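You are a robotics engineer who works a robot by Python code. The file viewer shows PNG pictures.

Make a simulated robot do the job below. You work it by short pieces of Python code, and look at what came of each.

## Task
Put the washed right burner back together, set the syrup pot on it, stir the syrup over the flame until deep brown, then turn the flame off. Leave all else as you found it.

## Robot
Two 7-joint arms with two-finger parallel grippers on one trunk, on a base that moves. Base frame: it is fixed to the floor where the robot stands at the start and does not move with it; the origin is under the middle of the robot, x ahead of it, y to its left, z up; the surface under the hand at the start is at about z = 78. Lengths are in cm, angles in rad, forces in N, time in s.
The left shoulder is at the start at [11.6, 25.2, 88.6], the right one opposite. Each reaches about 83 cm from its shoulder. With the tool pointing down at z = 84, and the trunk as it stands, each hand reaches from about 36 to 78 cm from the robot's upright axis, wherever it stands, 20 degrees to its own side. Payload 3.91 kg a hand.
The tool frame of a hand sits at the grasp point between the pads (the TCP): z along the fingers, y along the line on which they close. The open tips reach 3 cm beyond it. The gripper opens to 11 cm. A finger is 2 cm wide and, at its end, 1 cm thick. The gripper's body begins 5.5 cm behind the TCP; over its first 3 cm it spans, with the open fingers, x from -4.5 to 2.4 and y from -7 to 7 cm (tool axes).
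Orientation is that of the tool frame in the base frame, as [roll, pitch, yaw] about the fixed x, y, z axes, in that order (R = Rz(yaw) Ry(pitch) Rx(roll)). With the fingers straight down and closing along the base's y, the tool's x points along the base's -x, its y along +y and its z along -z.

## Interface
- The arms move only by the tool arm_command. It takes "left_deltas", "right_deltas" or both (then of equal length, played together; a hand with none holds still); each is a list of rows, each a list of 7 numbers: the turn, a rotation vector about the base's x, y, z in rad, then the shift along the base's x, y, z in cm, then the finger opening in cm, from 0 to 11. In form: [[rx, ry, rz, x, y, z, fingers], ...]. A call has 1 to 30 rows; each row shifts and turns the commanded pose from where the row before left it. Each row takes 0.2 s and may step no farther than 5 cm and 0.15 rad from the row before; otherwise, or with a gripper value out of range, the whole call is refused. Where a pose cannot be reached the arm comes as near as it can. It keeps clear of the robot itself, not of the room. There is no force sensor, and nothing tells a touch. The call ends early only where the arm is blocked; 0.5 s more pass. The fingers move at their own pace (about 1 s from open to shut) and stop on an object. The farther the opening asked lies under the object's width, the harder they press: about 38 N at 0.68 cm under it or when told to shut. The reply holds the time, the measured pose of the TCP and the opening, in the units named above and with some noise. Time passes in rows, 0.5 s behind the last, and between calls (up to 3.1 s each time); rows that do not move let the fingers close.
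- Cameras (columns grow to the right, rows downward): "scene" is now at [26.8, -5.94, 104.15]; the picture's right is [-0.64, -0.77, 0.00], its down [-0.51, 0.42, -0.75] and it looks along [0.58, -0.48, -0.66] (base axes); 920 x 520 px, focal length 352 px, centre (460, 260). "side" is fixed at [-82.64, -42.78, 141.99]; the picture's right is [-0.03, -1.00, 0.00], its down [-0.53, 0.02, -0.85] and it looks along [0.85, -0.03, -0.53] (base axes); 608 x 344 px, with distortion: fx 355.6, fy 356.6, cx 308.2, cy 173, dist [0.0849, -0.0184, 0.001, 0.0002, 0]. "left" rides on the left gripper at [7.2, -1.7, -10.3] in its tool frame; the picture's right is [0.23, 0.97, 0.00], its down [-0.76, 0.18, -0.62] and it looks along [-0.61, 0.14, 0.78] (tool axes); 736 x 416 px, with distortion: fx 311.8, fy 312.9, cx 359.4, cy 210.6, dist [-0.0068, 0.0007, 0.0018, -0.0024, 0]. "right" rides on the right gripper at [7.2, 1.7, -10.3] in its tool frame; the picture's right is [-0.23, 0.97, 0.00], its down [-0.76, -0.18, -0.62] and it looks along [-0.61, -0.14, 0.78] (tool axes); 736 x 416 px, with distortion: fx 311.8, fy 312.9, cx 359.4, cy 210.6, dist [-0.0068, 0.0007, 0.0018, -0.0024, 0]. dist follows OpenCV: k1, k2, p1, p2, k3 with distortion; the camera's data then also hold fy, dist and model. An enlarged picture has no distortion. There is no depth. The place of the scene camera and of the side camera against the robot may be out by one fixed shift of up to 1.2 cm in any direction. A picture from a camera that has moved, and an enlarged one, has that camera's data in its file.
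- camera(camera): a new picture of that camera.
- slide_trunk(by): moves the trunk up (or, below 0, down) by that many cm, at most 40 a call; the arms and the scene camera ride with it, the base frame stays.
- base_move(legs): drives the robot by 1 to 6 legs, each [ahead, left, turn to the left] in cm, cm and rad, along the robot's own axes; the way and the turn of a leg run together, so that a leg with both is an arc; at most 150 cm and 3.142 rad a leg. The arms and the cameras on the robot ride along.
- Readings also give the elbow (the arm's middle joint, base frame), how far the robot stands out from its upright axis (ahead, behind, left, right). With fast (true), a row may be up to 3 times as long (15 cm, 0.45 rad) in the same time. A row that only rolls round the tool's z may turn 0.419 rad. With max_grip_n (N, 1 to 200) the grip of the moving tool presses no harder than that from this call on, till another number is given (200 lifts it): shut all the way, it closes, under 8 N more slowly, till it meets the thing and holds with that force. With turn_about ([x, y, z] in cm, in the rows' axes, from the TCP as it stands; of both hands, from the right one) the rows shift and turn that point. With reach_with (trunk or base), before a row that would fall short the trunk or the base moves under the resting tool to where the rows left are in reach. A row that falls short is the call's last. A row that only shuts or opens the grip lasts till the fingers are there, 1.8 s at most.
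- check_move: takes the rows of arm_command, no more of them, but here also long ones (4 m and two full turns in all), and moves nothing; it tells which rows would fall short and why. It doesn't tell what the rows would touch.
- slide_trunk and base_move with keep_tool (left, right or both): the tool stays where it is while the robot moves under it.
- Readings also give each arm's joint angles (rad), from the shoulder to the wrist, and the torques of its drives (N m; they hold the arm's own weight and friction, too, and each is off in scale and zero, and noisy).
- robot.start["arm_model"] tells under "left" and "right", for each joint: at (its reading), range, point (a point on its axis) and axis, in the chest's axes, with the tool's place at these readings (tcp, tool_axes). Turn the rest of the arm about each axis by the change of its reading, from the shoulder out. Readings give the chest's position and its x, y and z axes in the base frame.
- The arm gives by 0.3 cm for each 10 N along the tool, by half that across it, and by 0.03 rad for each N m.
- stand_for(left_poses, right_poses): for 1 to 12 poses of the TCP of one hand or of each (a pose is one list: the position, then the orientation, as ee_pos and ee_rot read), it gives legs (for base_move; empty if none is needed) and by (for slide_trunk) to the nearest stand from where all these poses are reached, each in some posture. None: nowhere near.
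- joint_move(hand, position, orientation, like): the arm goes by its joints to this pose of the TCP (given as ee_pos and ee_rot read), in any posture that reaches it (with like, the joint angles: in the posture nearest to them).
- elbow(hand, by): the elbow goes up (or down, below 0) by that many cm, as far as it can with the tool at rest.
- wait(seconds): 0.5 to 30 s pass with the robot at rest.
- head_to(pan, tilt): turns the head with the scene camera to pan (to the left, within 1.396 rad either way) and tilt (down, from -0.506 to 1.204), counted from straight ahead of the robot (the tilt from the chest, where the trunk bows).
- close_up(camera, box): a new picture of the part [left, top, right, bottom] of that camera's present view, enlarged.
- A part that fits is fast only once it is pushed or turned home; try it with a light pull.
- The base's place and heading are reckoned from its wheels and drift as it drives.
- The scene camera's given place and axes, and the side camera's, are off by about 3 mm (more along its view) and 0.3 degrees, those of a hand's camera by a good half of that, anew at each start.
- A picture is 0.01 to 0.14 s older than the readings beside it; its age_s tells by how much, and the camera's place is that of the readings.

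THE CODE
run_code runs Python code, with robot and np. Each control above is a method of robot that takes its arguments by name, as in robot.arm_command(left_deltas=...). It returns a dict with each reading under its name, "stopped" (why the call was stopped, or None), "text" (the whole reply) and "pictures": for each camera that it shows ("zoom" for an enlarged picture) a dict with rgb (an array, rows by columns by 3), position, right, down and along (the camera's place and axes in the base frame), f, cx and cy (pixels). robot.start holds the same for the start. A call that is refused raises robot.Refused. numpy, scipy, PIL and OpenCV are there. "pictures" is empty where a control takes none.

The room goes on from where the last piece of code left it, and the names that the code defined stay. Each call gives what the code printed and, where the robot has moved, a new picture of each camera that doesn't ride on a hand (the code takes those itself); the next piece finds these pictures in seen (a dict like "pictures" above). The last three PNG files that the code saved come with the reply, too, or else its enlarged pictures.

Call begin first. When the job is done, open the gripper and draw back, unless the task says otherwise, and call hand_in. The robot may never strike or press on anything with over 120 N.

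Request:
begin()

```text
The code runs in /workdir/runs/start0.
t: 0.0
left_ee_pos: [37.52, 34.15, 97.75]
left_ee_rot: [3.139, 0.0, -3.14]
left_gripper_width: 10.96
left_joint angles: [0.735, 2.147, 0.623, 2.016, -0.768, 1.782, -2.417]
left_joint torques: [6.72, 10.12, 6.94, -4.91, 0.05, 0.01, 0.01]
left_elbow: [13.99, 52.27, 108.34]
right_ee_pos: [39.02, -45.37, 102.63]
right_ee_rot: [-3.141, 0.001, -3.141]
right_gripper_width: 11.0
right_joint angles: [0.834, 2.135, 0.447, 1.674, 2.248, -1.979, 0.351]
right_joint torques: [6.3, 10.91, 6.66, -4.78, 0.02, 0.15, -0.11]
right_elbow: [12.16, -52.42, 107.69]
trunk travel left (down, up): [-15.0, 36.4]
robot x, y, heading: [-0.05, -0.1, 0.002]
stands out: [46.1, 32.4, 60.2, 60.3]
chest position: [10.18, -0.03, 89.97]
chest axes: [[0.7435, 0.0, -0.6687], [0.0, 1.0, 0.0], [0.6687, 0.0, 0.7435]]
head pan, tilt: [-0.693, 0.726]
at 0 s; pictures: scene, side
```

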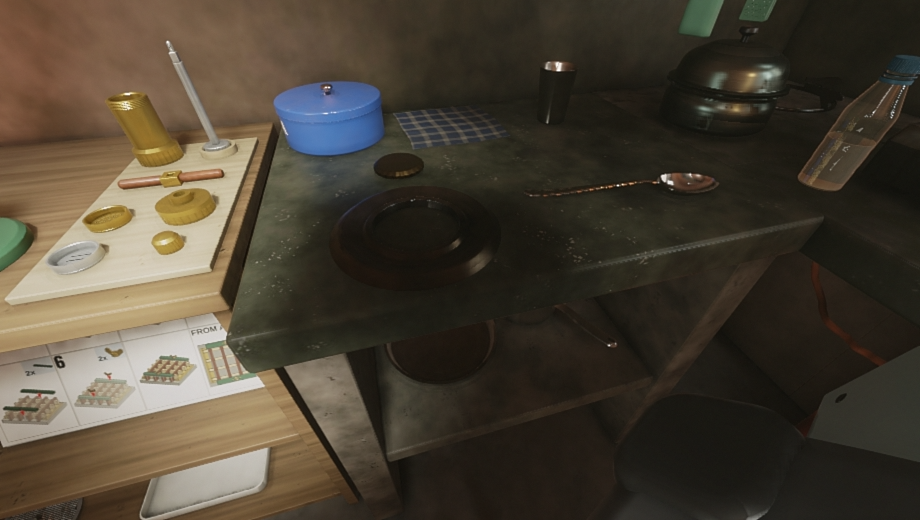

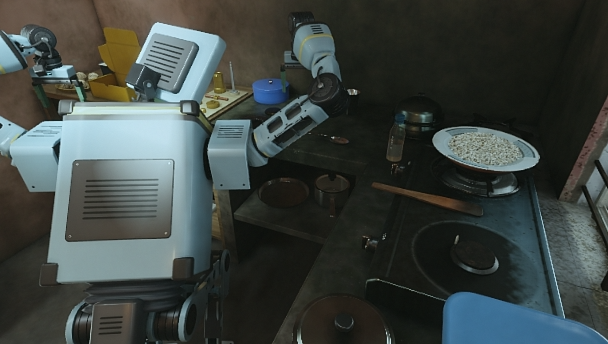

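```python
import json, os
from PIL import Image
print({k:(v if k not in('pictures',) else list(v.keys())) for k,v in robot.start.items()})
def save(p,name,scale=1,gamma=1.0):
    a=p['rgb'] if isinstance(p,dict) else p
    if gamma!=1.0: a=(255*(a/255.)**gamma).astype(np.uint8)
    im=Image.fromarray(a)
    if scale!=1: im=im.resize((int(im.width*scale),int(im.height*scale)),Image.LANCZOS)
    im.save(name)
r=robot.close_up(camera='side',box=[300,80,608,344])
print(r['text'])
print({k:v for k,v in r['pictures']['zoom'].items() if k!='rgb'}, r['pictures']['zoom']['rgb'].shape)
save(r['pictures']['zoom'],'a.png',1,0.6)
r=robot.camera(camera='right'); save(r['pictures']['right'],'b.png',1,0.6)
r=robot.camera(camera='left'); save(r['pictures']['left'],'c.png',1,0.6)
```

```text
{'stopped': None, 'text': 't: 0.0\nleft_ee_pos: [37.52, 34.15, 97.75]\nleft_ee_rot: [3.139, 0.0, -3.14]\nleft_gripper_width: 10.96\nleft_joint angles: [0.735, 2.147, 0.623, 2.016, -0.768, 1.782, -2.417]\nleft_joint torques: [6.72, 10.12, 6.94, -4.91, 0.05, 0.01, 0.01]\nleft_elbow: [13.99, 52.27, 108.34]\nright_ee_pos: [39.02, -45.37, 102.63]\nright_ee_rot: [-3.141, 0.001, -3.141]\nright_gripper_width: 11.0\nright_joint angles: [0.834, 2.135, 0.447, 1.674, 2.248, -1.979, 0.351]\nright_joint torques: [6.3, 10.91, 6.66, -4.78, 0.02, 0.15, -0.11]\nright_elbow: [12.16, -52.42, 107.69]\ntrunk travel left (down, up): [-15.0, 36.4]\nrobot x, y, heading: [-0.05, -0.1, 0.002]\nstands out: [46.1, 32.4, 60.2, 60.3]\nchest position: [10.18, -0.03, 89.97]\nchest axes: [[0.7435, 0.0, -0.6687], [0.0, 1.0, 0.0], [0.6687, 0.0, 0.7435]]\nhead pan, tilt: [-0.693, 0.726]', 't': 0.0, 'left_ee_pos': [37.52, 34.15, 97.75], 'left_ee_rot': [3.139, 0.0, -3.14], 'left_gripper_width': 10.96, 'left_joint angles': [0.735, 2.147, 0.623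, 2.016, -0.768, 1.782, -2.417], 'left_joint torques': [6.72, 10.12, 6.94, -4.91, 0.05, 0.01, 0.01], 'left_elbow': [13.99, 52.27, 108.34], 'right_ee_pos': [39.02, -45.37, 102.63], 'right_ee_rot': [-3.141, 0.001, -3.141], 'right_gripper_width': 11.0, 'right_joint angles': [0.834, 2.135, 0.447, 1.674, 2.248, -1.979, 0.351], 'right_joint torques': [6.3, 10.91, 6.66, -4.78, 0.02, 0.15, -0.11], 'right_elbow': [12.16, -52.42, 107.69], 'trunk travel left (down, up)': [-15.0, 36.4], 'robot x, y, heading': [-0.05, -0.1, 0.002], 'stands out': [46.1, 32.4, 60.2, 60.3], 'chest position': [10.18, -0.03, 89.97], 'chest axes': [[0.7435, 0.0, -0.6687], [0.0, 1.0, 0.0], [0.6687, 0.0, 0.7435]], 'head pan, tilt': [-0.693, 0.726], 'pictures': ['scene', 'right', 'left', 'side'], 'arm_model': {'left': {'at': [0.73531, 2.14641, 0.62378, 2.01516, -0.76812, 1.78268, -2.41763], 'range': [[-1.15192, 2.96706], [-0.40143, 2.56563], [-2.56563, 2.56563], [0.03491, 2.51327], [-2.86234, 2.86234], [-2.00713, 2.00713], [-3.00197, 3.00197]], 'point': [[2.0, 18.2, 0.0], [2.0, 25.2, 0.0], [-1.65, 33.58, 4.03], [-9.33, 52.16, 16.16], [-6.0, 47.66, 24.77], [2.43, 34.13, 38.27], [6.11, 34.13, 34.19]], 'axis': [[0.0, -1.0, 0.0], [0.7416, 0.0, 0.6708], [0.3652, -0.8389, -0.4037], [0.8899, 0.4418, -0.1131], [-0.4037, 0.6477, -0.6462], [0.4926, 0.749, 0.4431], [-0.6689, 0.0001, 0.7434]], 'slides': [False, False, False, False, False, False, False], 'tcp': [15.14, 34.13, 24.15], 'tool_axes': [[-0.7434, 0.0002, -0.6689], [0.0002, 1.0, 0.0001], [0.6689, -0.0001, -0.7434]]}, 'right': {'at': [0.83427, 2.13401, 0.44663, 1.67342, 2.24798, -1.97955, 0.35116], 'range': [[-1.15192, 2.96706], [-0.40143, 2.56563], [-2.56563, 2.56563], [0.03491, 2.51327], [-2.86234, 2.86234], [-2.00713, 2.00713], [-3.00197, 3.00197]], 'point': [[2.0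, -18.2, 0.0], [2.0, -25.2, 0.0], [-1.95, -33.64, 3.58], [-10.16, -52.65, 14.68], [-7.56, -51.99, 24.6], [0.25, -45.39, 42.81], [3.93, -45.39, 38.73]], 'axis': [[0.0, -1.0, 0.0], [-0.6717, 0.0, -0.7409], [-0.3956, -0.8455, 0.3586], [-0.8551, 0.4816, 0.1922], [0.374, 0.316, 0.8719], [0.2558, -0.9388, 0.2306], [0.6694, -0.0001, -0.7429]], 'slides': [False, False, False, False, False, False, False], 'tcp': [12.97, -45.39, 28.7], 'tool_axes': [[-0.7429, -0.0004, -0.6694], [-0.0002, 1.0, -0.0003], [0.6694, -0.0001, -0.7429]]}}}
1.33 times; it has an f, cx and cy of its own
{'position': array([-82.64, -42.78, 141.99]), 'right': array([-0.0296, -0.9996,  0.    ]), 'down': array([-0.5295,  0.0157, -0.8482]), 'along': array([ 0.8478, -0.0251, -0.5297]), 'f': 473.4, 'cx': 210.5, 'cy': 122.8, 'age_s': 0.067} (346, 608, 3)
at 0 s; pictures: a.png, b.png, c.png
```

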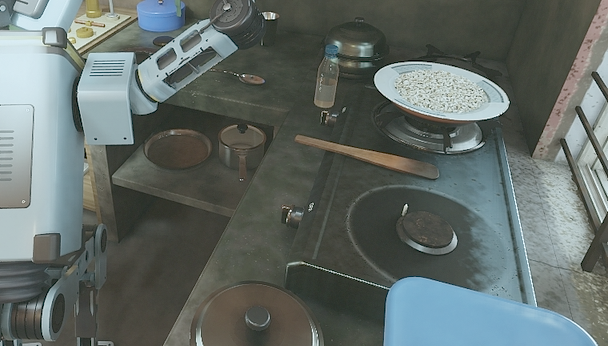

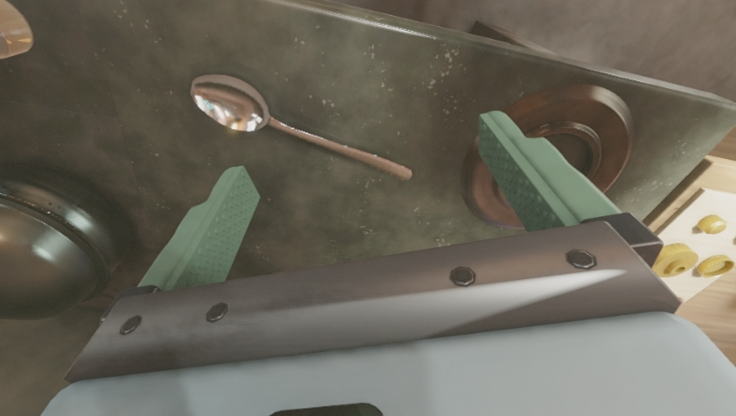

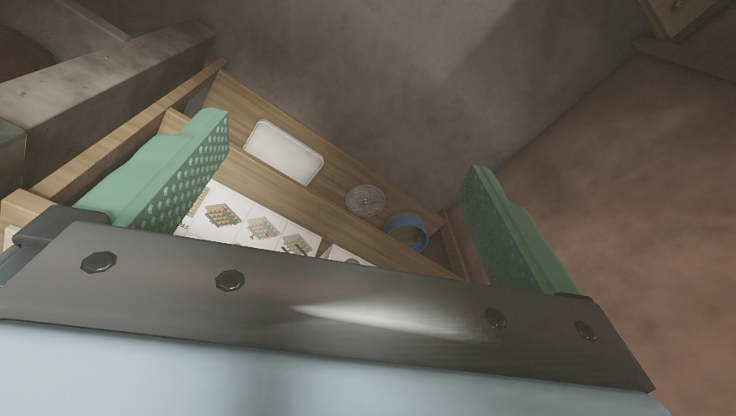

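```python
r=robot.head_to(pan=-1.39,tilt=0.55); print(r['text']); 
r=robot.camera(camera='scene');p=r['pictures']['scene']; save(p,'a.png',1.5,0.55)
print({k:v for k,v in p.items() if k!='rgb'})
S1=p
r=robot.close_up(camera='side',box=[280,160,560,344]); save(r['pictures']['zoom'],'b.png',2,0.6)
r=robot.close_up(camera='side',box=[380,90,560,200]); save(r['pictures']['zoom'],'c.png',2,0.6)
```

```text
t: 1.5
left_ee_pos: [37.52, 34.15, 97.75]
left_ee_rot: [3.139, 0.0, -3.14]
left_gripper_width: 10.96
left_joint angles: [0.735, 2.147, 0.623, 2.016, -0.768, 1.782, -2.417]
left_joint torques: [6.65, 10.2, 7.2, -4.76, 0.05, -0.02, 0.01]
left_elbow: [13.99, 52.27, 108.34]
right_ee_pos: [39.02, -45.37, 102.63]
right_ee_rot: [-3.141, 0.0, -3.141]
right_gripper_width: 11.0
right_joint angles: [0.834, 2.135, 0.447, 1.674, 2.248, -1.979, 0.351]
right_joint torques: [6.61, 10.82, 6.45, -4.66, 0.04, 0.15, -0.09]
right_elbow: [12.16, -52.42, 107.69]
trunk travel left (down, up): [-15.0, 36.4]
robot x, y, heading: [-0.05, -0.1, 0.002]
stands out: [43.8, 32.4, 60.2, 60.3]
chest position: [10.18, -0.03, 89.97]
chest axes: [[0.7435, 0.0, -0.6687], [0.0, 1.0, 0.0], [0.6687, 0.0, 0.7435]]
head pan, tilt: [-1.389, 0.552]
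{'position': array([ 21.47,  -9.83, 105.84]), 'right': array([-0.9835, -0.1809,  0.    ]), 'down': array([-0.0947,  0.5149, -0.852 ]), 'along': array([ 0.1541, -0.8379, -0.5235]), 'f': 351.6, 'cx': 460.0, 'cy': 260.0, 'age_s': 0.094}
at 1 s; pictures: scene, side, a.png, b.png, c.png
```

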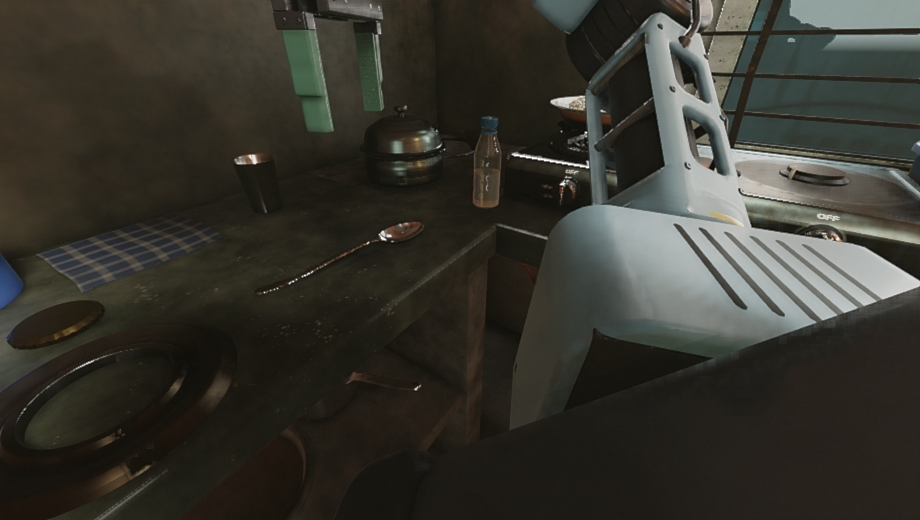

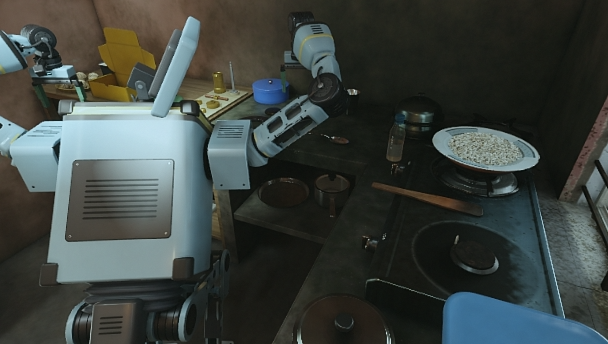

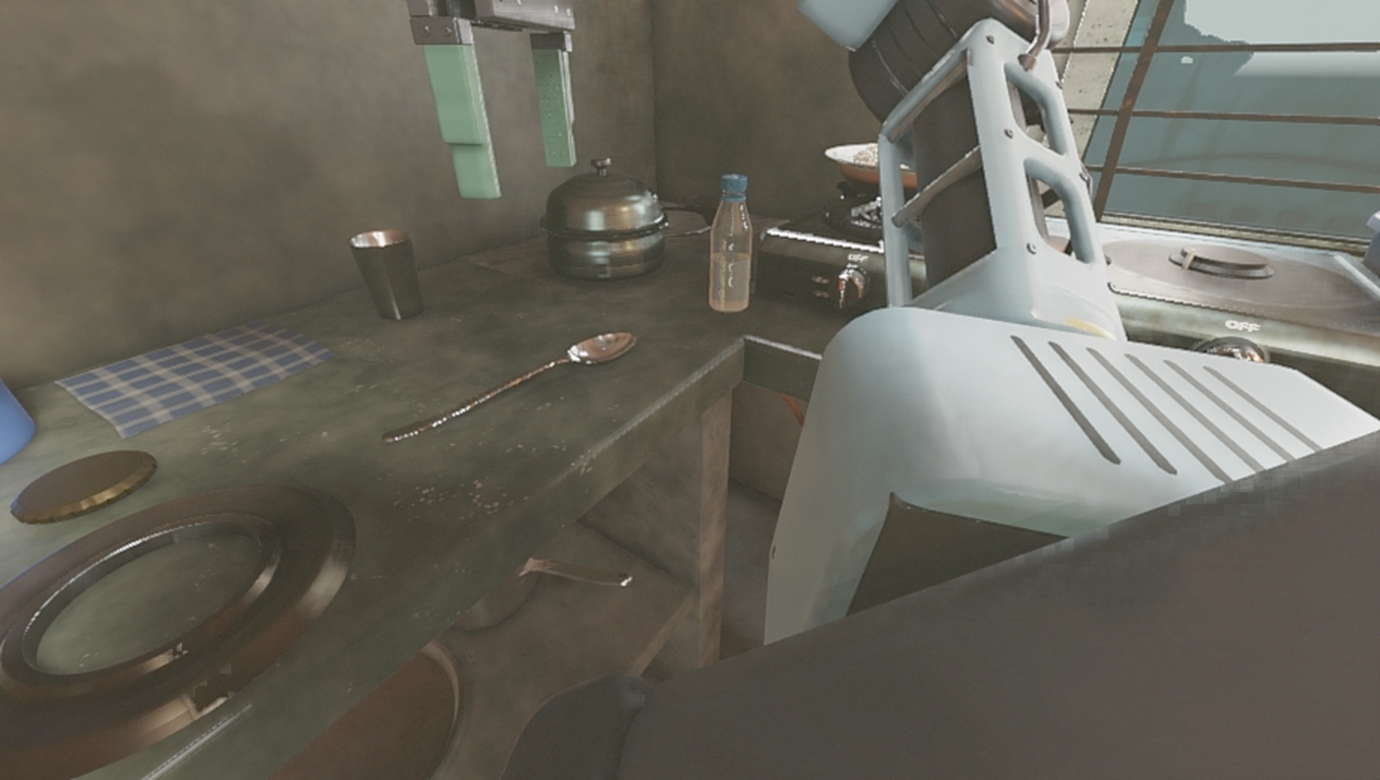

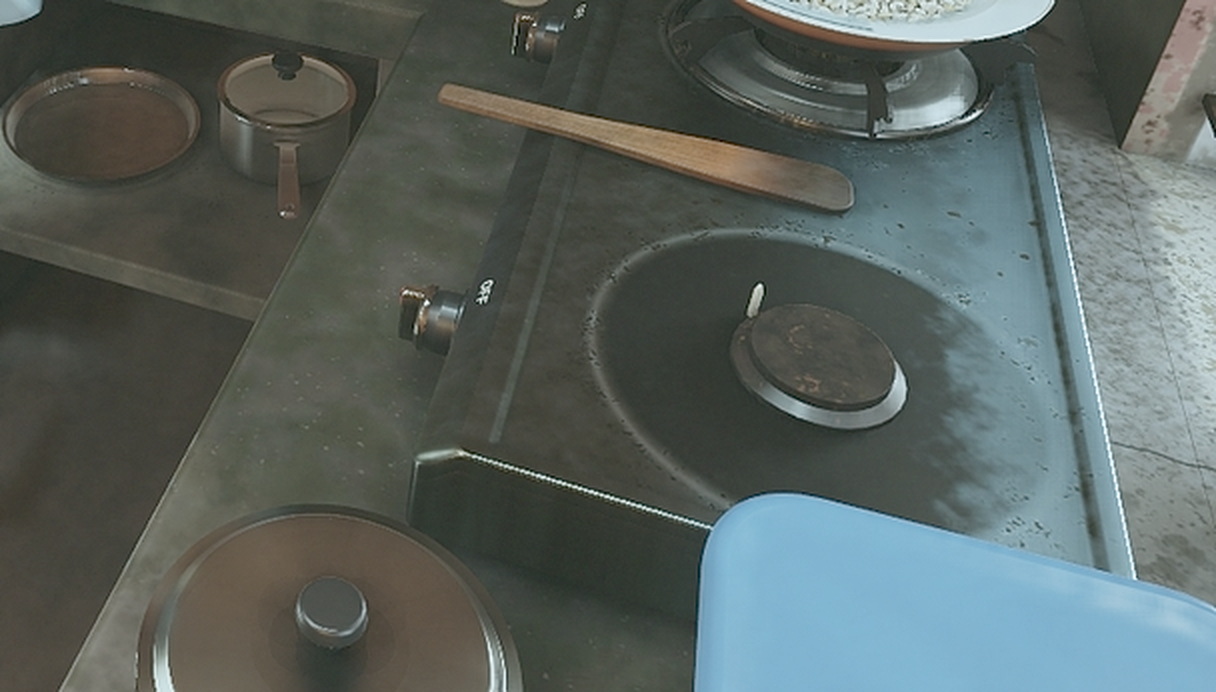

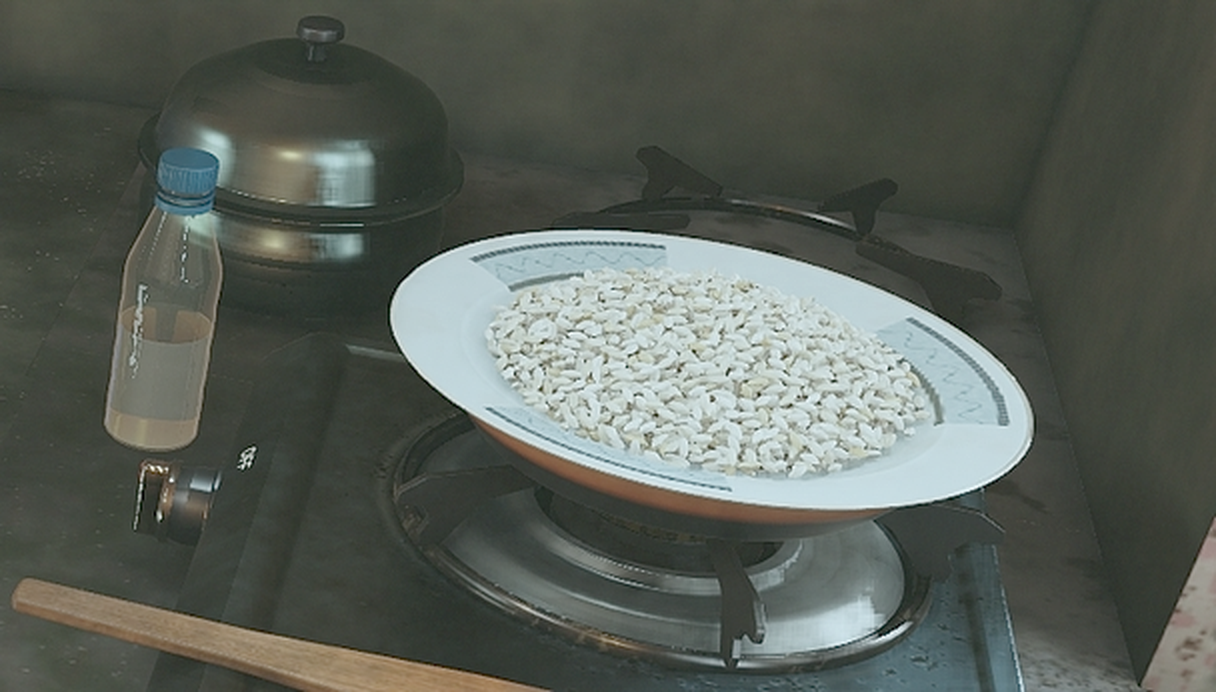

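```python
def st(r):
    print('t',r['t'],'stopped',r['stopped'])
    for k in ['left_ee_pos','left_ee_rot','left_gripper_width','right_ee_pos','right_ee_rot','right_gripper_width','robot x, y, heading','stands out','trunk travel left (down, up)','chest position']:
        print(' ',k,r[k])
r=robot.slide_trunk(by=30); print(r['text'])
r=robot.head_to(pan=-1.39,tilt=0.7)
p=robot.camera(camera='scene')['pictures']['scene']; save(p,'a.png',1.5,0.55); S2=p
r=robot.head_to(pan=-0.3,tilt=0.7)
p=robot.camera(camera='scene')['pictures']['scene']; save(p,'b.png',1.5,0.55); S3=p
r=robot.head_to(pan=1.0,tilt=0.6)
p=robot.camera(camera='scene')['pictures']['scene']; save(p,'c.png',1.5,0.55); S4=p
```

```text
t: 5.7
left_ee_pos: [37.45, 34.25, 127.63]
left_ee_rot: [3.139, -0.002, -3.14]
left_gripper_width: 10.96
left_joint angles: [0.159, 2.255, 0.661, 1.829, -0.819, 1.709, -2.524]
left_joint torques: [9.71, 9.72, 7.77, -4.7, 0.09, 0.07, 0.04]
left_elbow: [12.03, 49.87, 140.61]
right_ee_pos: [38.81, -45.47, 132.46]
right_ee_rot: [3.141, 0.0, -3.141]
right_gripper_width: 11.0
right_joint angles: [0.239, 2.272, 0.463, 1.482, 2.271, -1.859, 0.229]
right_joint torques: [9.85, 9.98, 6.77, -4.59, -0.02, 0.15, -0.09]
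right_elbow: [10.5, -49.9, 140.83]
trunk travel left (down, up): [-45.0, 6.4]
robot x, y, heading: [-0.04, -0.1, 0.002]
stands out: [43.5, 28.0, 58.0, 57.3]
chest position: [3.07, 0.03, 119.69]
chest axes: [[0.9338, 0.0, -0.3577], [0.0, 1.0, 0.0], [0.3577, 0.0, 0.9338]]
head pan, tilt: [-1.389, 0.552]
at 10 s; pictures: scene, side, a.png, b.png, c.png
```

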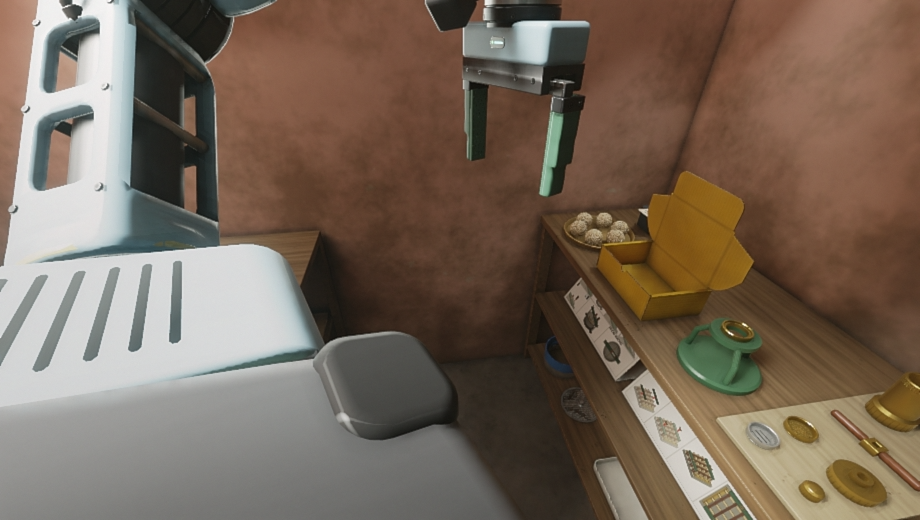

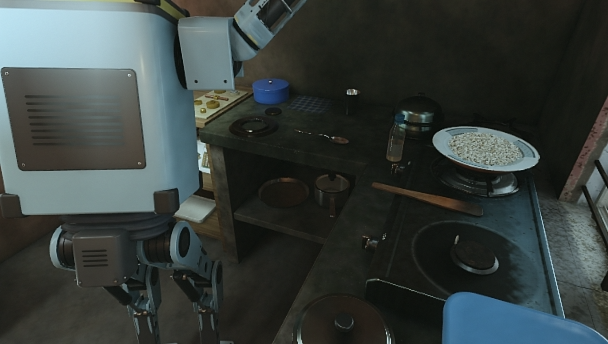

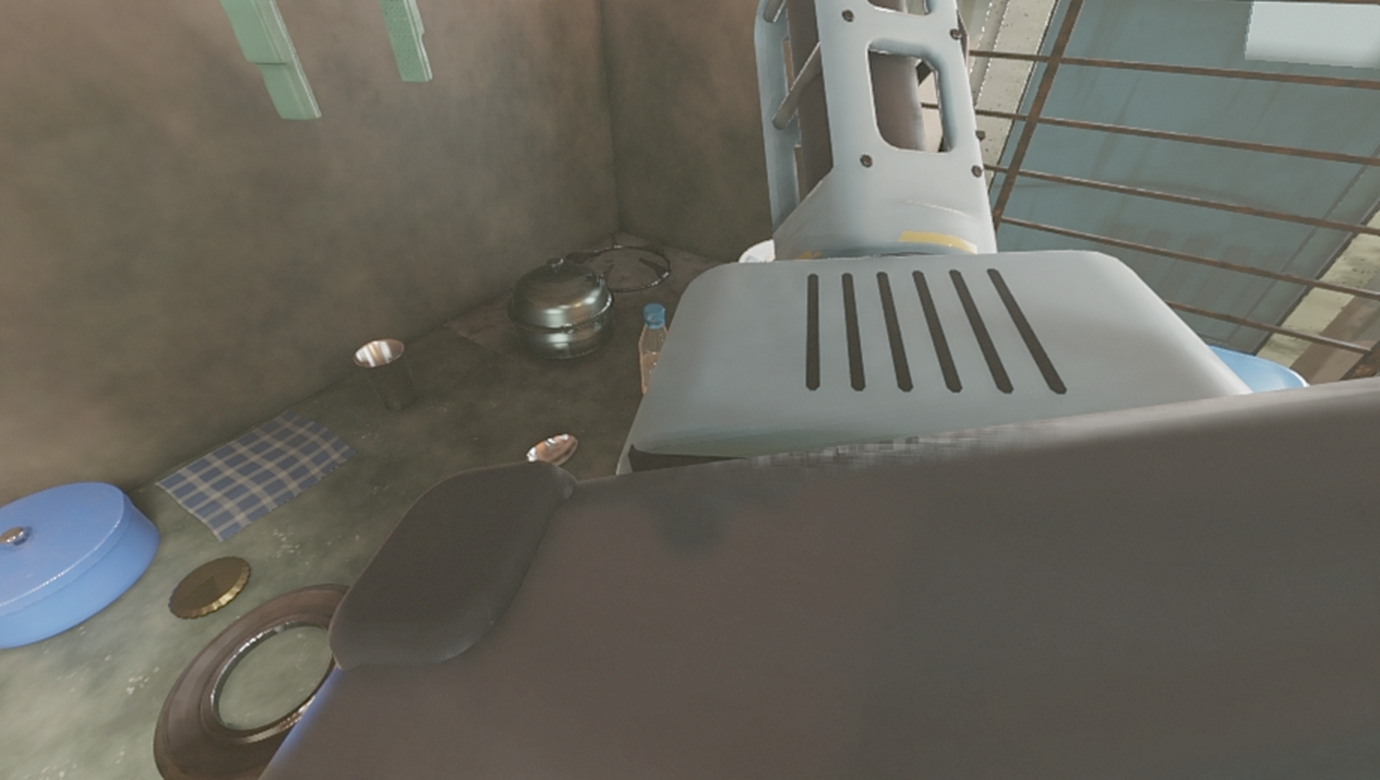

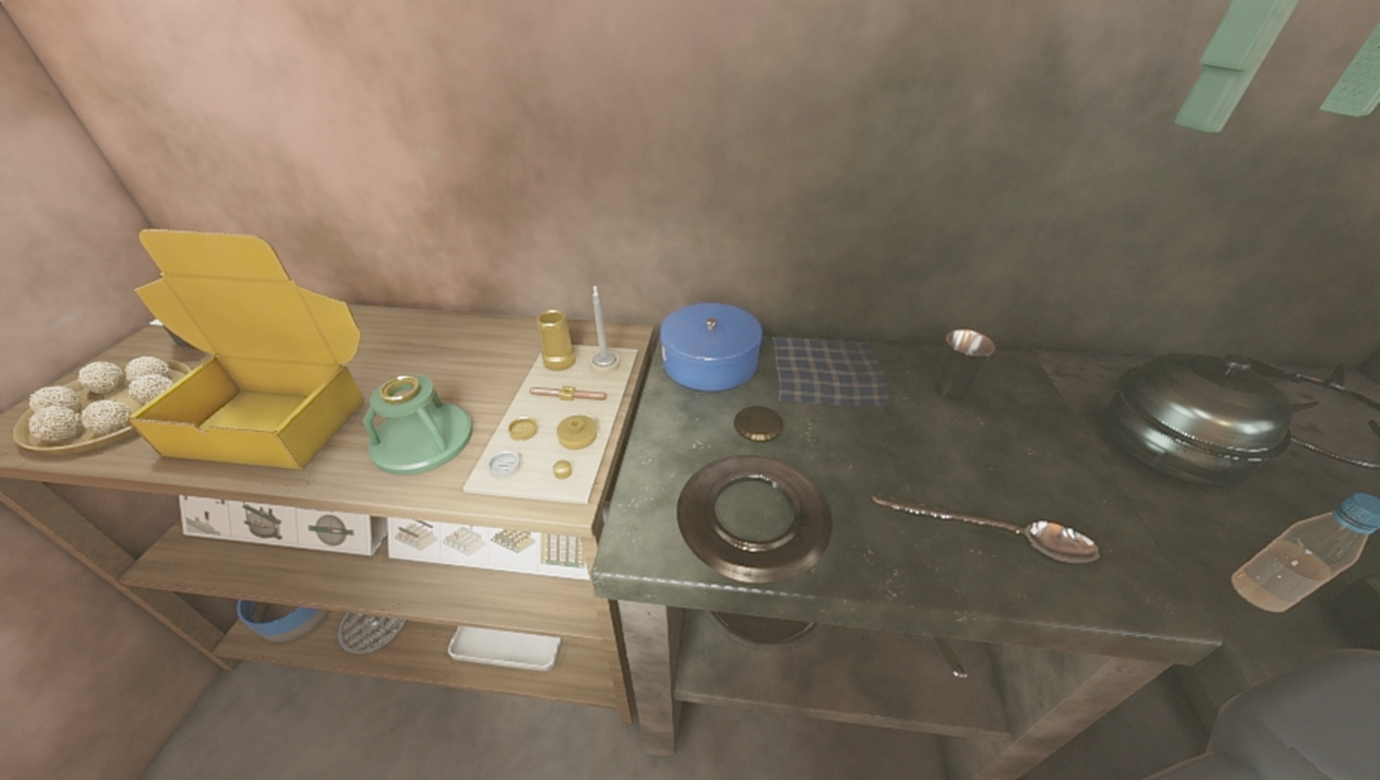

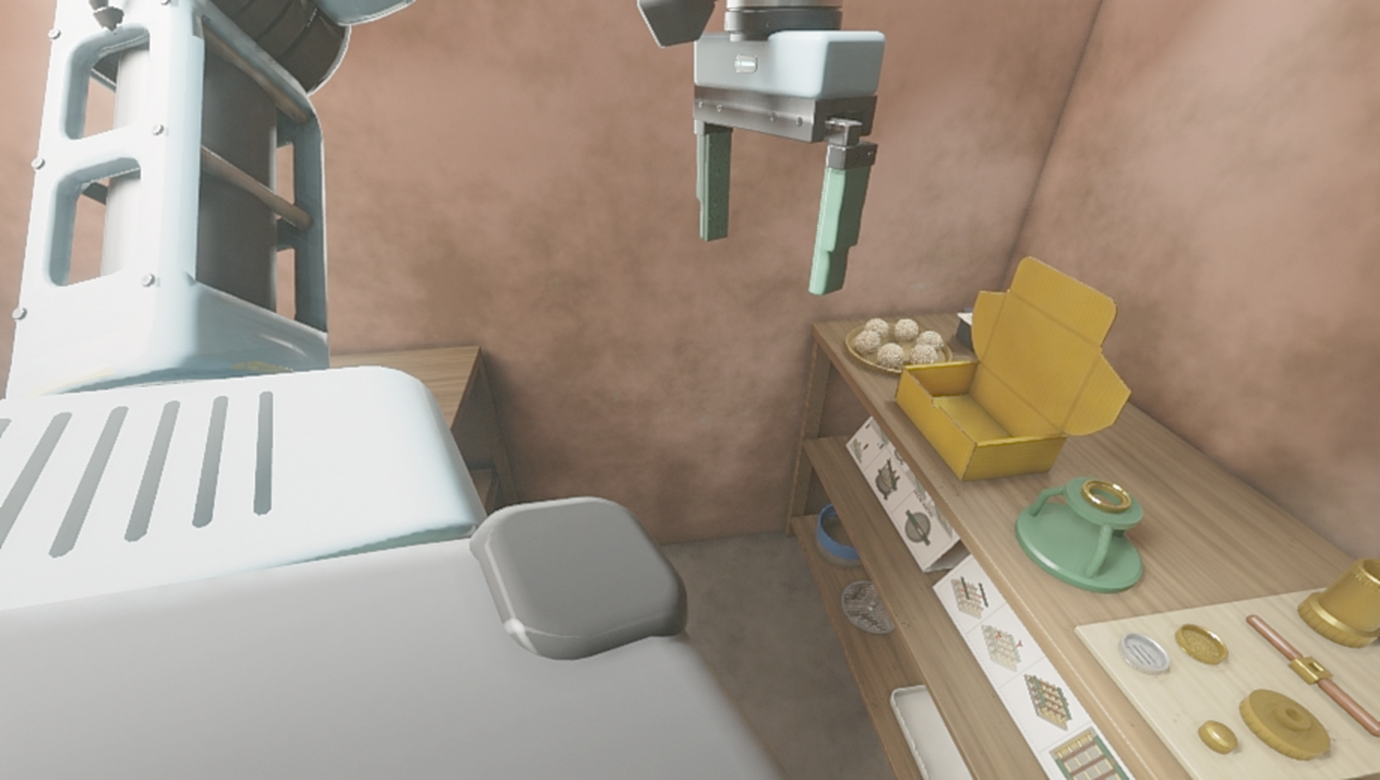

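```python
import cv2
from scipy.spatial.transform import Rotation as Rot
np.set_printoptions(precision=2,suppress=True)
def ray(p,u,v):
    if p.get('dist') is not None:
        K=np.array([[p['f'],0,p['cx']],[0,p.get('fy',p['f']),p['cy']],[0,0,1.]])
        x,y=cv2.undistortPoints(np.array([[[u,v]]],float),K,np.array(p['dist'],float))[0,0]
    else:
        x=(u-p['cx'])/p['f']; y=(v-p['cy'])/p.get('fy',p['f'])
    d=np.array(p['along'])+x*np.array(p['right'])+y*np.array(p['down'])
    return np.array(p['position'],float),d/np.linalg.norm(d)
def onz(p,u,v,z):
    o,d=ray(p,u,v); return o+d*(z-o[2])/d[2]
def tri(*obs):
    A=np.zeros((3,3));b=np.zeros(3);rs=[]
    for p,u,v in obs:
        o,d=ray(p,u,v);M=np.eye(3)-np.outer(d,d);A+=M;b+=M@o;rs.append((o,M))
    x=np.linalg.solve(A,b)
    return x,[round(float(np.linalg.norm(M@(x-o))),2) for o,M in rs]
def proj(p,X):
    X=np.atleast_2d(X)-np.array(p['position'])
    c=np.stack([X@np.array(p['right']),X@np.array(p['down']),X@np.array(p['along'])],1)
    if p.get('dist') is not None:
        K=np.array([[p['f'],0,p['cx']],[0,p.get('fy',p['f']),p['cy']],[0,0,1.]])
        return cv2.projectPoints(c,np.zeros(3),np.zeros(3),K,np.array(p['dist'],float))[0][:,0]
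    return np.stack([p['cx']+p['f']*c[:,0]/c[:,2],p['cy']+p.get('fy',p['f'])*c[:,1]/c[:,2]],1)
SD=seen['side']; S0=robot.start['pictures']['scene']
print({k:v for k,v in SD.items() if k!='rgb'})
print('spoon tip',tri((S0,528,194),(S3,873/1.5,499/1.5),(S1,257,292)))
print('cap',tri((S0,399,164),(S3,758/1.5,422/1.5),(S1,56,322),(SD,273,111)))
print('inner corner',tri((S0,823,217),(S3,1221/1.5,643/1.5),(S1,497,224)))
print('counter left corner',tri((S0,227,340),(S3,594/1.5,575/1.5)))
print('bottle cap',tri((S1,489,118),(S2,654/1.5,308/1.5),(SD,401,115)))
print('burner',tri((S1,817,171),(SD,473,253)))
print('knob L',tri((S1,567,186),(SD,394,168)))
for n,(u,v) in dict(edge1=(351,200),edge2=(275,343),pot=(344,321),blue=(444,296),sc=(366,281)).items():
    print(n,onz(SD,u,v,78))
print('grate',onz(S2,628/1.5,268/1.5,79),'dome',onz(S2,560/1.5,330/1.5,80))
print('wall corner',onz(S2,617/1.5,232/1.5,78), onz(S3,660/1.5,330/1.5,78))
print('table left',onz(S4,480/1.5,347/1.5,78),onz(S4,815/1.5,325/1.5,78))
```

```text
{'position': array([-82.64, -42.78, 141.99]), 'right': array([-0.03, -1.  ,  0.  ]), 'down': array([-0.53,  0.02, -0.85]), 'along': array([ 0.85, -0.03, -0.53]), 'f': 355.6, 'cx': 308.2, 'cy': 173.0, 'fy': 356.6, 'dist': array([ 0.08, -0.02,  0.  ,  0.  ,  0.  ]), 'model': 'radial', 'age_s': 0.092}
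spoon tip (array([ 53.81, -40.69,  78.54]), [0.15, 0.25, 0.24])
cap (array([ 72.25, -31.21,  79.  ]), [0.13, 0.23, 0.23, 0.13])
inner corner (array([ 25.52, -66.62,  78.21]), [0.37, 0.1, 0.45])
counter left corner (array([54.09, -1.91, 78.34]), [0.07, 0.07])
bottle cap (array([ 28.5 , -77.2 ,  94.63]), [0.18, 0.11, 0.2])
burner (array([-27.83, -79.05,  87.35]), [0.01, 0.01])
knob L (array([ 13.4 , -72.91,  83.78]), [0.39, 0.39])
edge1 [  4.03 -58.3   78.  ]
edge2 [-40.98 -37.68  78.  ]
pot [-36.74 -51.38  78.  ]
blue [-31.04 -73.64  78.  ]
sc [-26.77 -57.57  78.  ]
grate [  45.3  -118.76   79.  ] dome [ 50.73 -89.4   80.  ]
wall corner [  54.48 -140.39   78.  ] [103.97 -23.26  78.  ]
table left [ 30.19 122.62  78.  ] [102.3   89.29  78.  ]
at 10 s; pictures: none, as the robot has not moved
```

```python
r=robot.head_to(pan=0,tilt=0.55)
r=robot.base_move(legs=[[0,0,-1.985]]); st(r)
p=robot.camera(camera='scene')['pictures']['scene']; save(p,'a.png',1.5,0.6); S5=p
r=robot.head_to(pan=-0.9,tilt=0.5)
p=robot.camera(camera='scene')['pictures']['scene']; save(p,'b.png',1.5,0.6); S6=p
r=robot.head_to(pan=0.8,tilt=0.5)
p=robot.camera(camera='scene')['pictures']['scene']; save(p,'c.png',1.5,0.6); S7=p
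```

```text
t 17.1 stopped None
  left_ee_pos [17.53, -47.65, 127.75]
  left_ee_rot [-3.141, 0.001, 1.186]
  left_gripper_width 10.96
  right_ee_pos [-56.67, -19.06, 132.63]
  right_ee_rot [3.14, 0.002, 1.188]
  right_gripper_width 11.0
  robot x, y, heading [0.07, 0.03, -1.958]
  stands out [43.4, 28.0, 57.9, 57.3]
  trunk travel left (down, up) [-44.8, 6.7]
  chest position [-1.1, -2.65, 119.69]
at 21 s; pictures: scene, side, a.png, b.png, c.png
```

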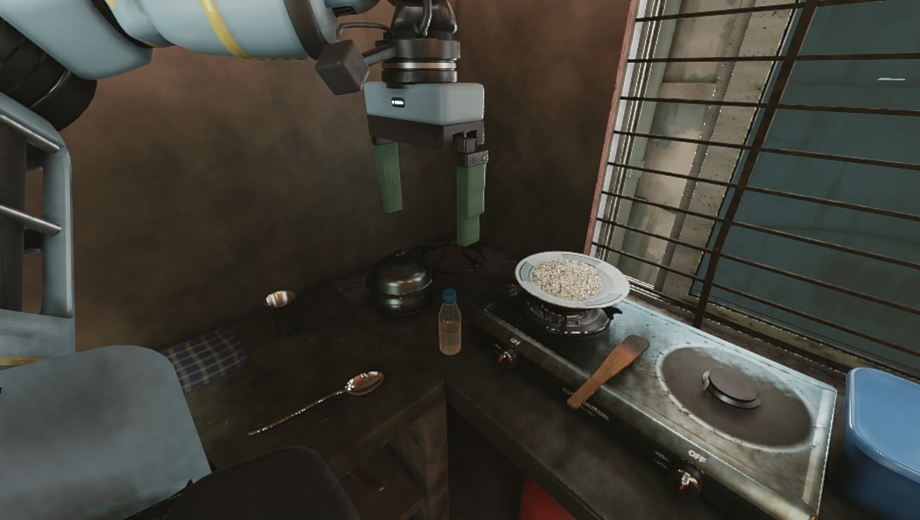

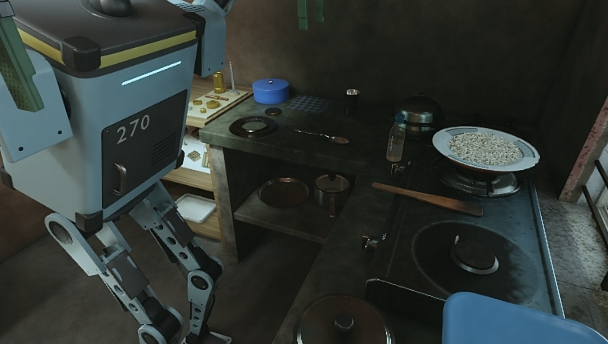

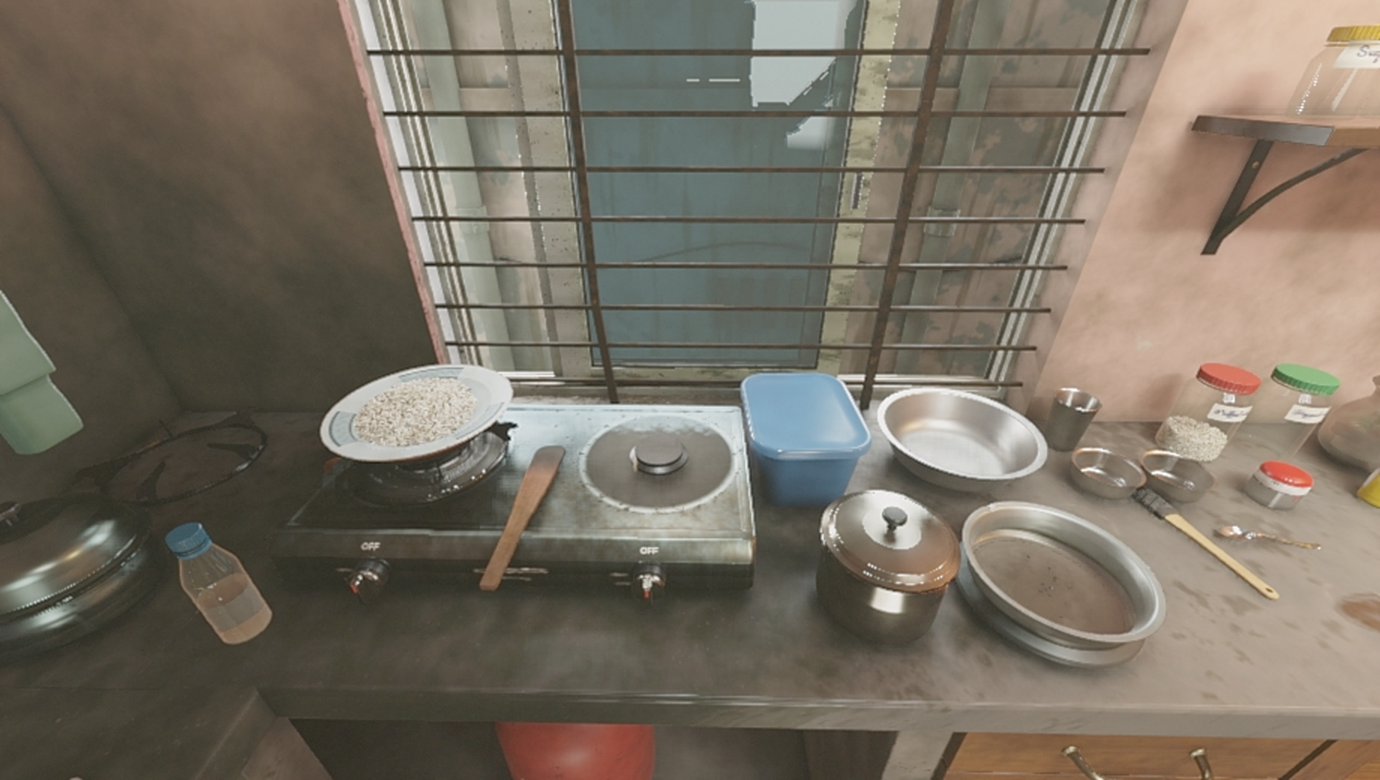

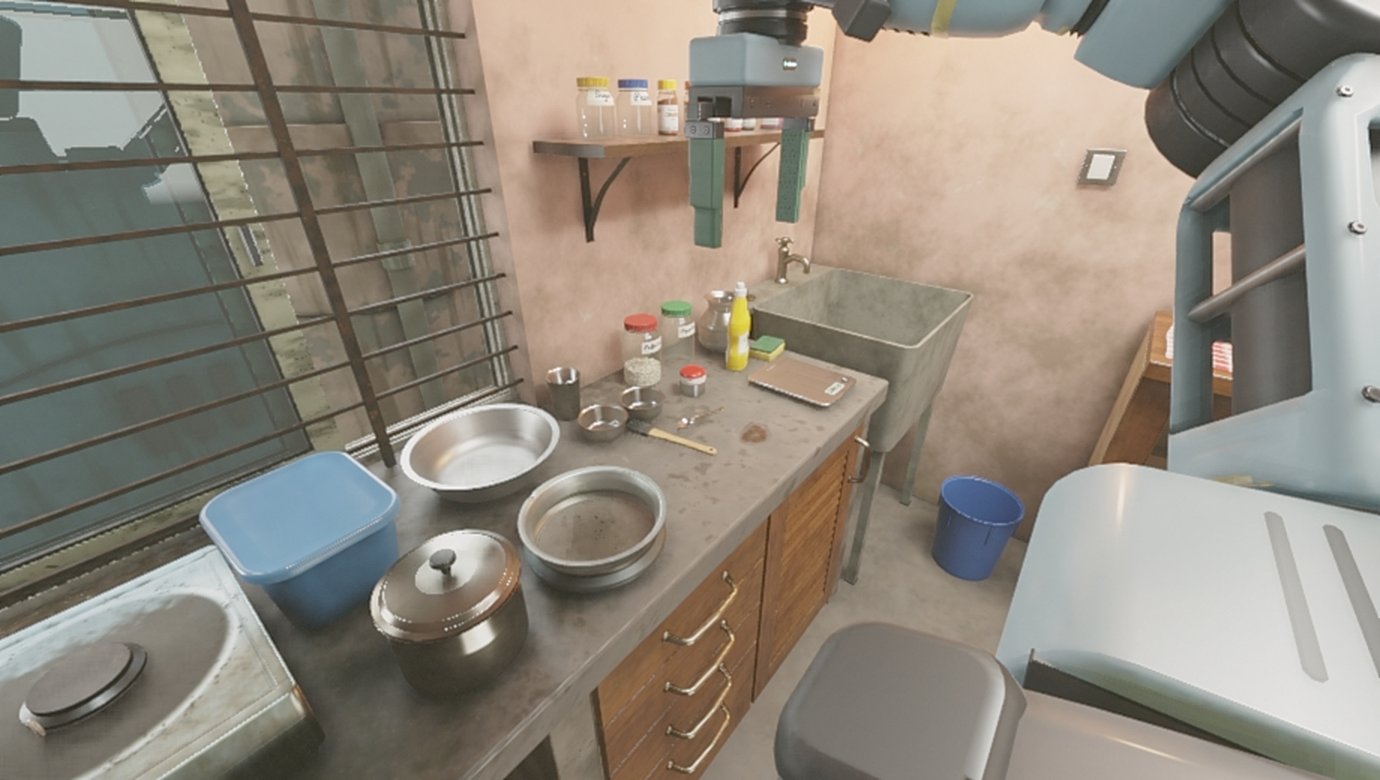

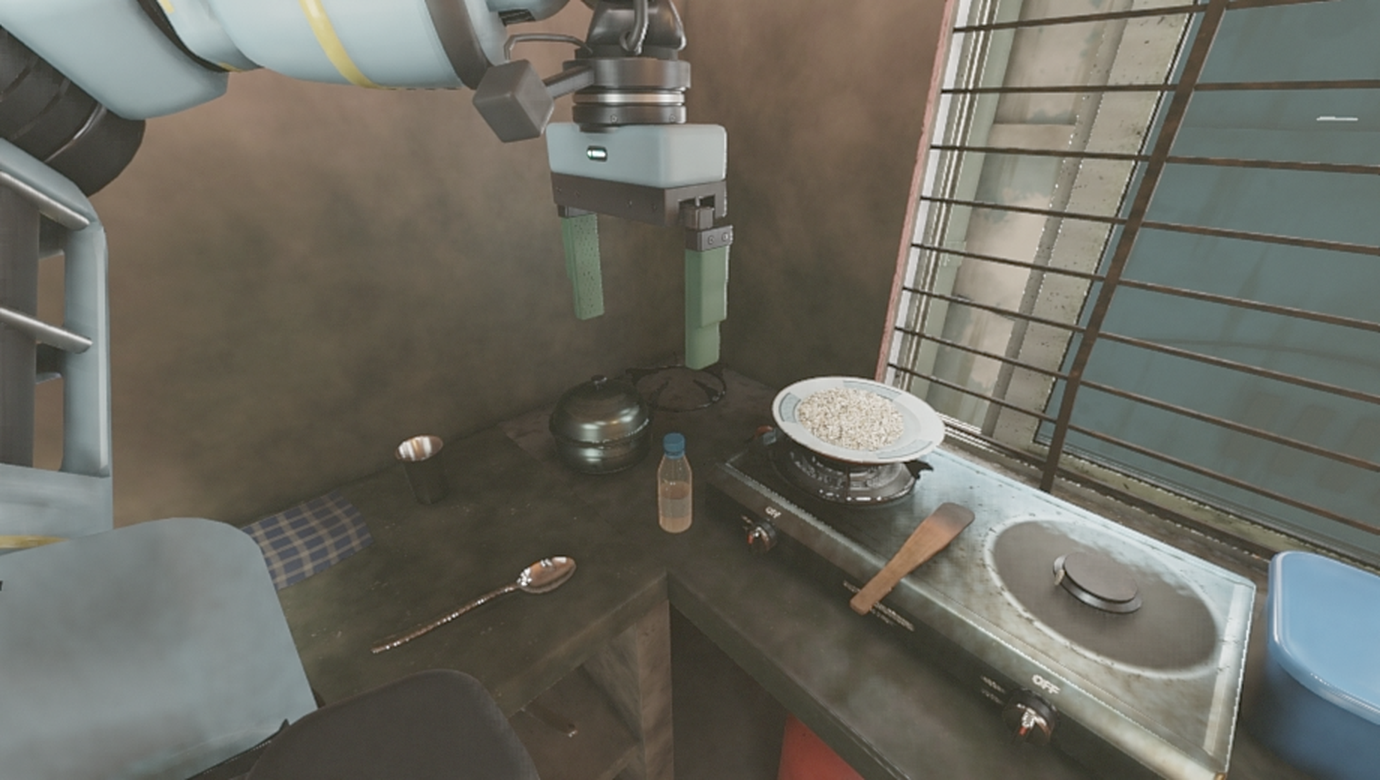

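```python
r=robot.head_to(pan=-0.3,tilt=0.5)
p=robot.camera(camera='scene')['pictures']['scene']; S8=p
def zoom(cam,box,name,scale=1.5,gamma=0.7):
    p=robot.close_up(camera=cam,box=[int(b) for b in box])['pictures']['zoom']; save(p,name,scale,gamma); return p
def zoomat(cam,P,X,half,name,scale=1.5,gamma=0.7):
    u,v=proj(P,X)[0]; H,W=P['rgb'].shape[:2]; hv=half*H/W
    u=np.clip(u,half,W-half); v=np.clip(v,hv,H-hv)
    return zoom(cam,[u-half,v-hv,u+half,v+hv],name,scale,gamma)
pot=onz(S5,1060/1.5,570/1.5,87);print(pot)
Z1=zoomat('scene',p,pot,130,'a.png')
Z2=zoomat('scene',p,[-27.8,-79,87],80,'b.png')
k=onz(S5,648/1.5,580/1.5,83.5);print(k)
Z3=zoomat('scene',p,k,75,'c.png')
```

```text
[-64.23 -40.19  87.  ]
[-18.68 -60.13  83.5 ]
at 23 s; pictures: scene, side, a.png, b.png, c.png
```

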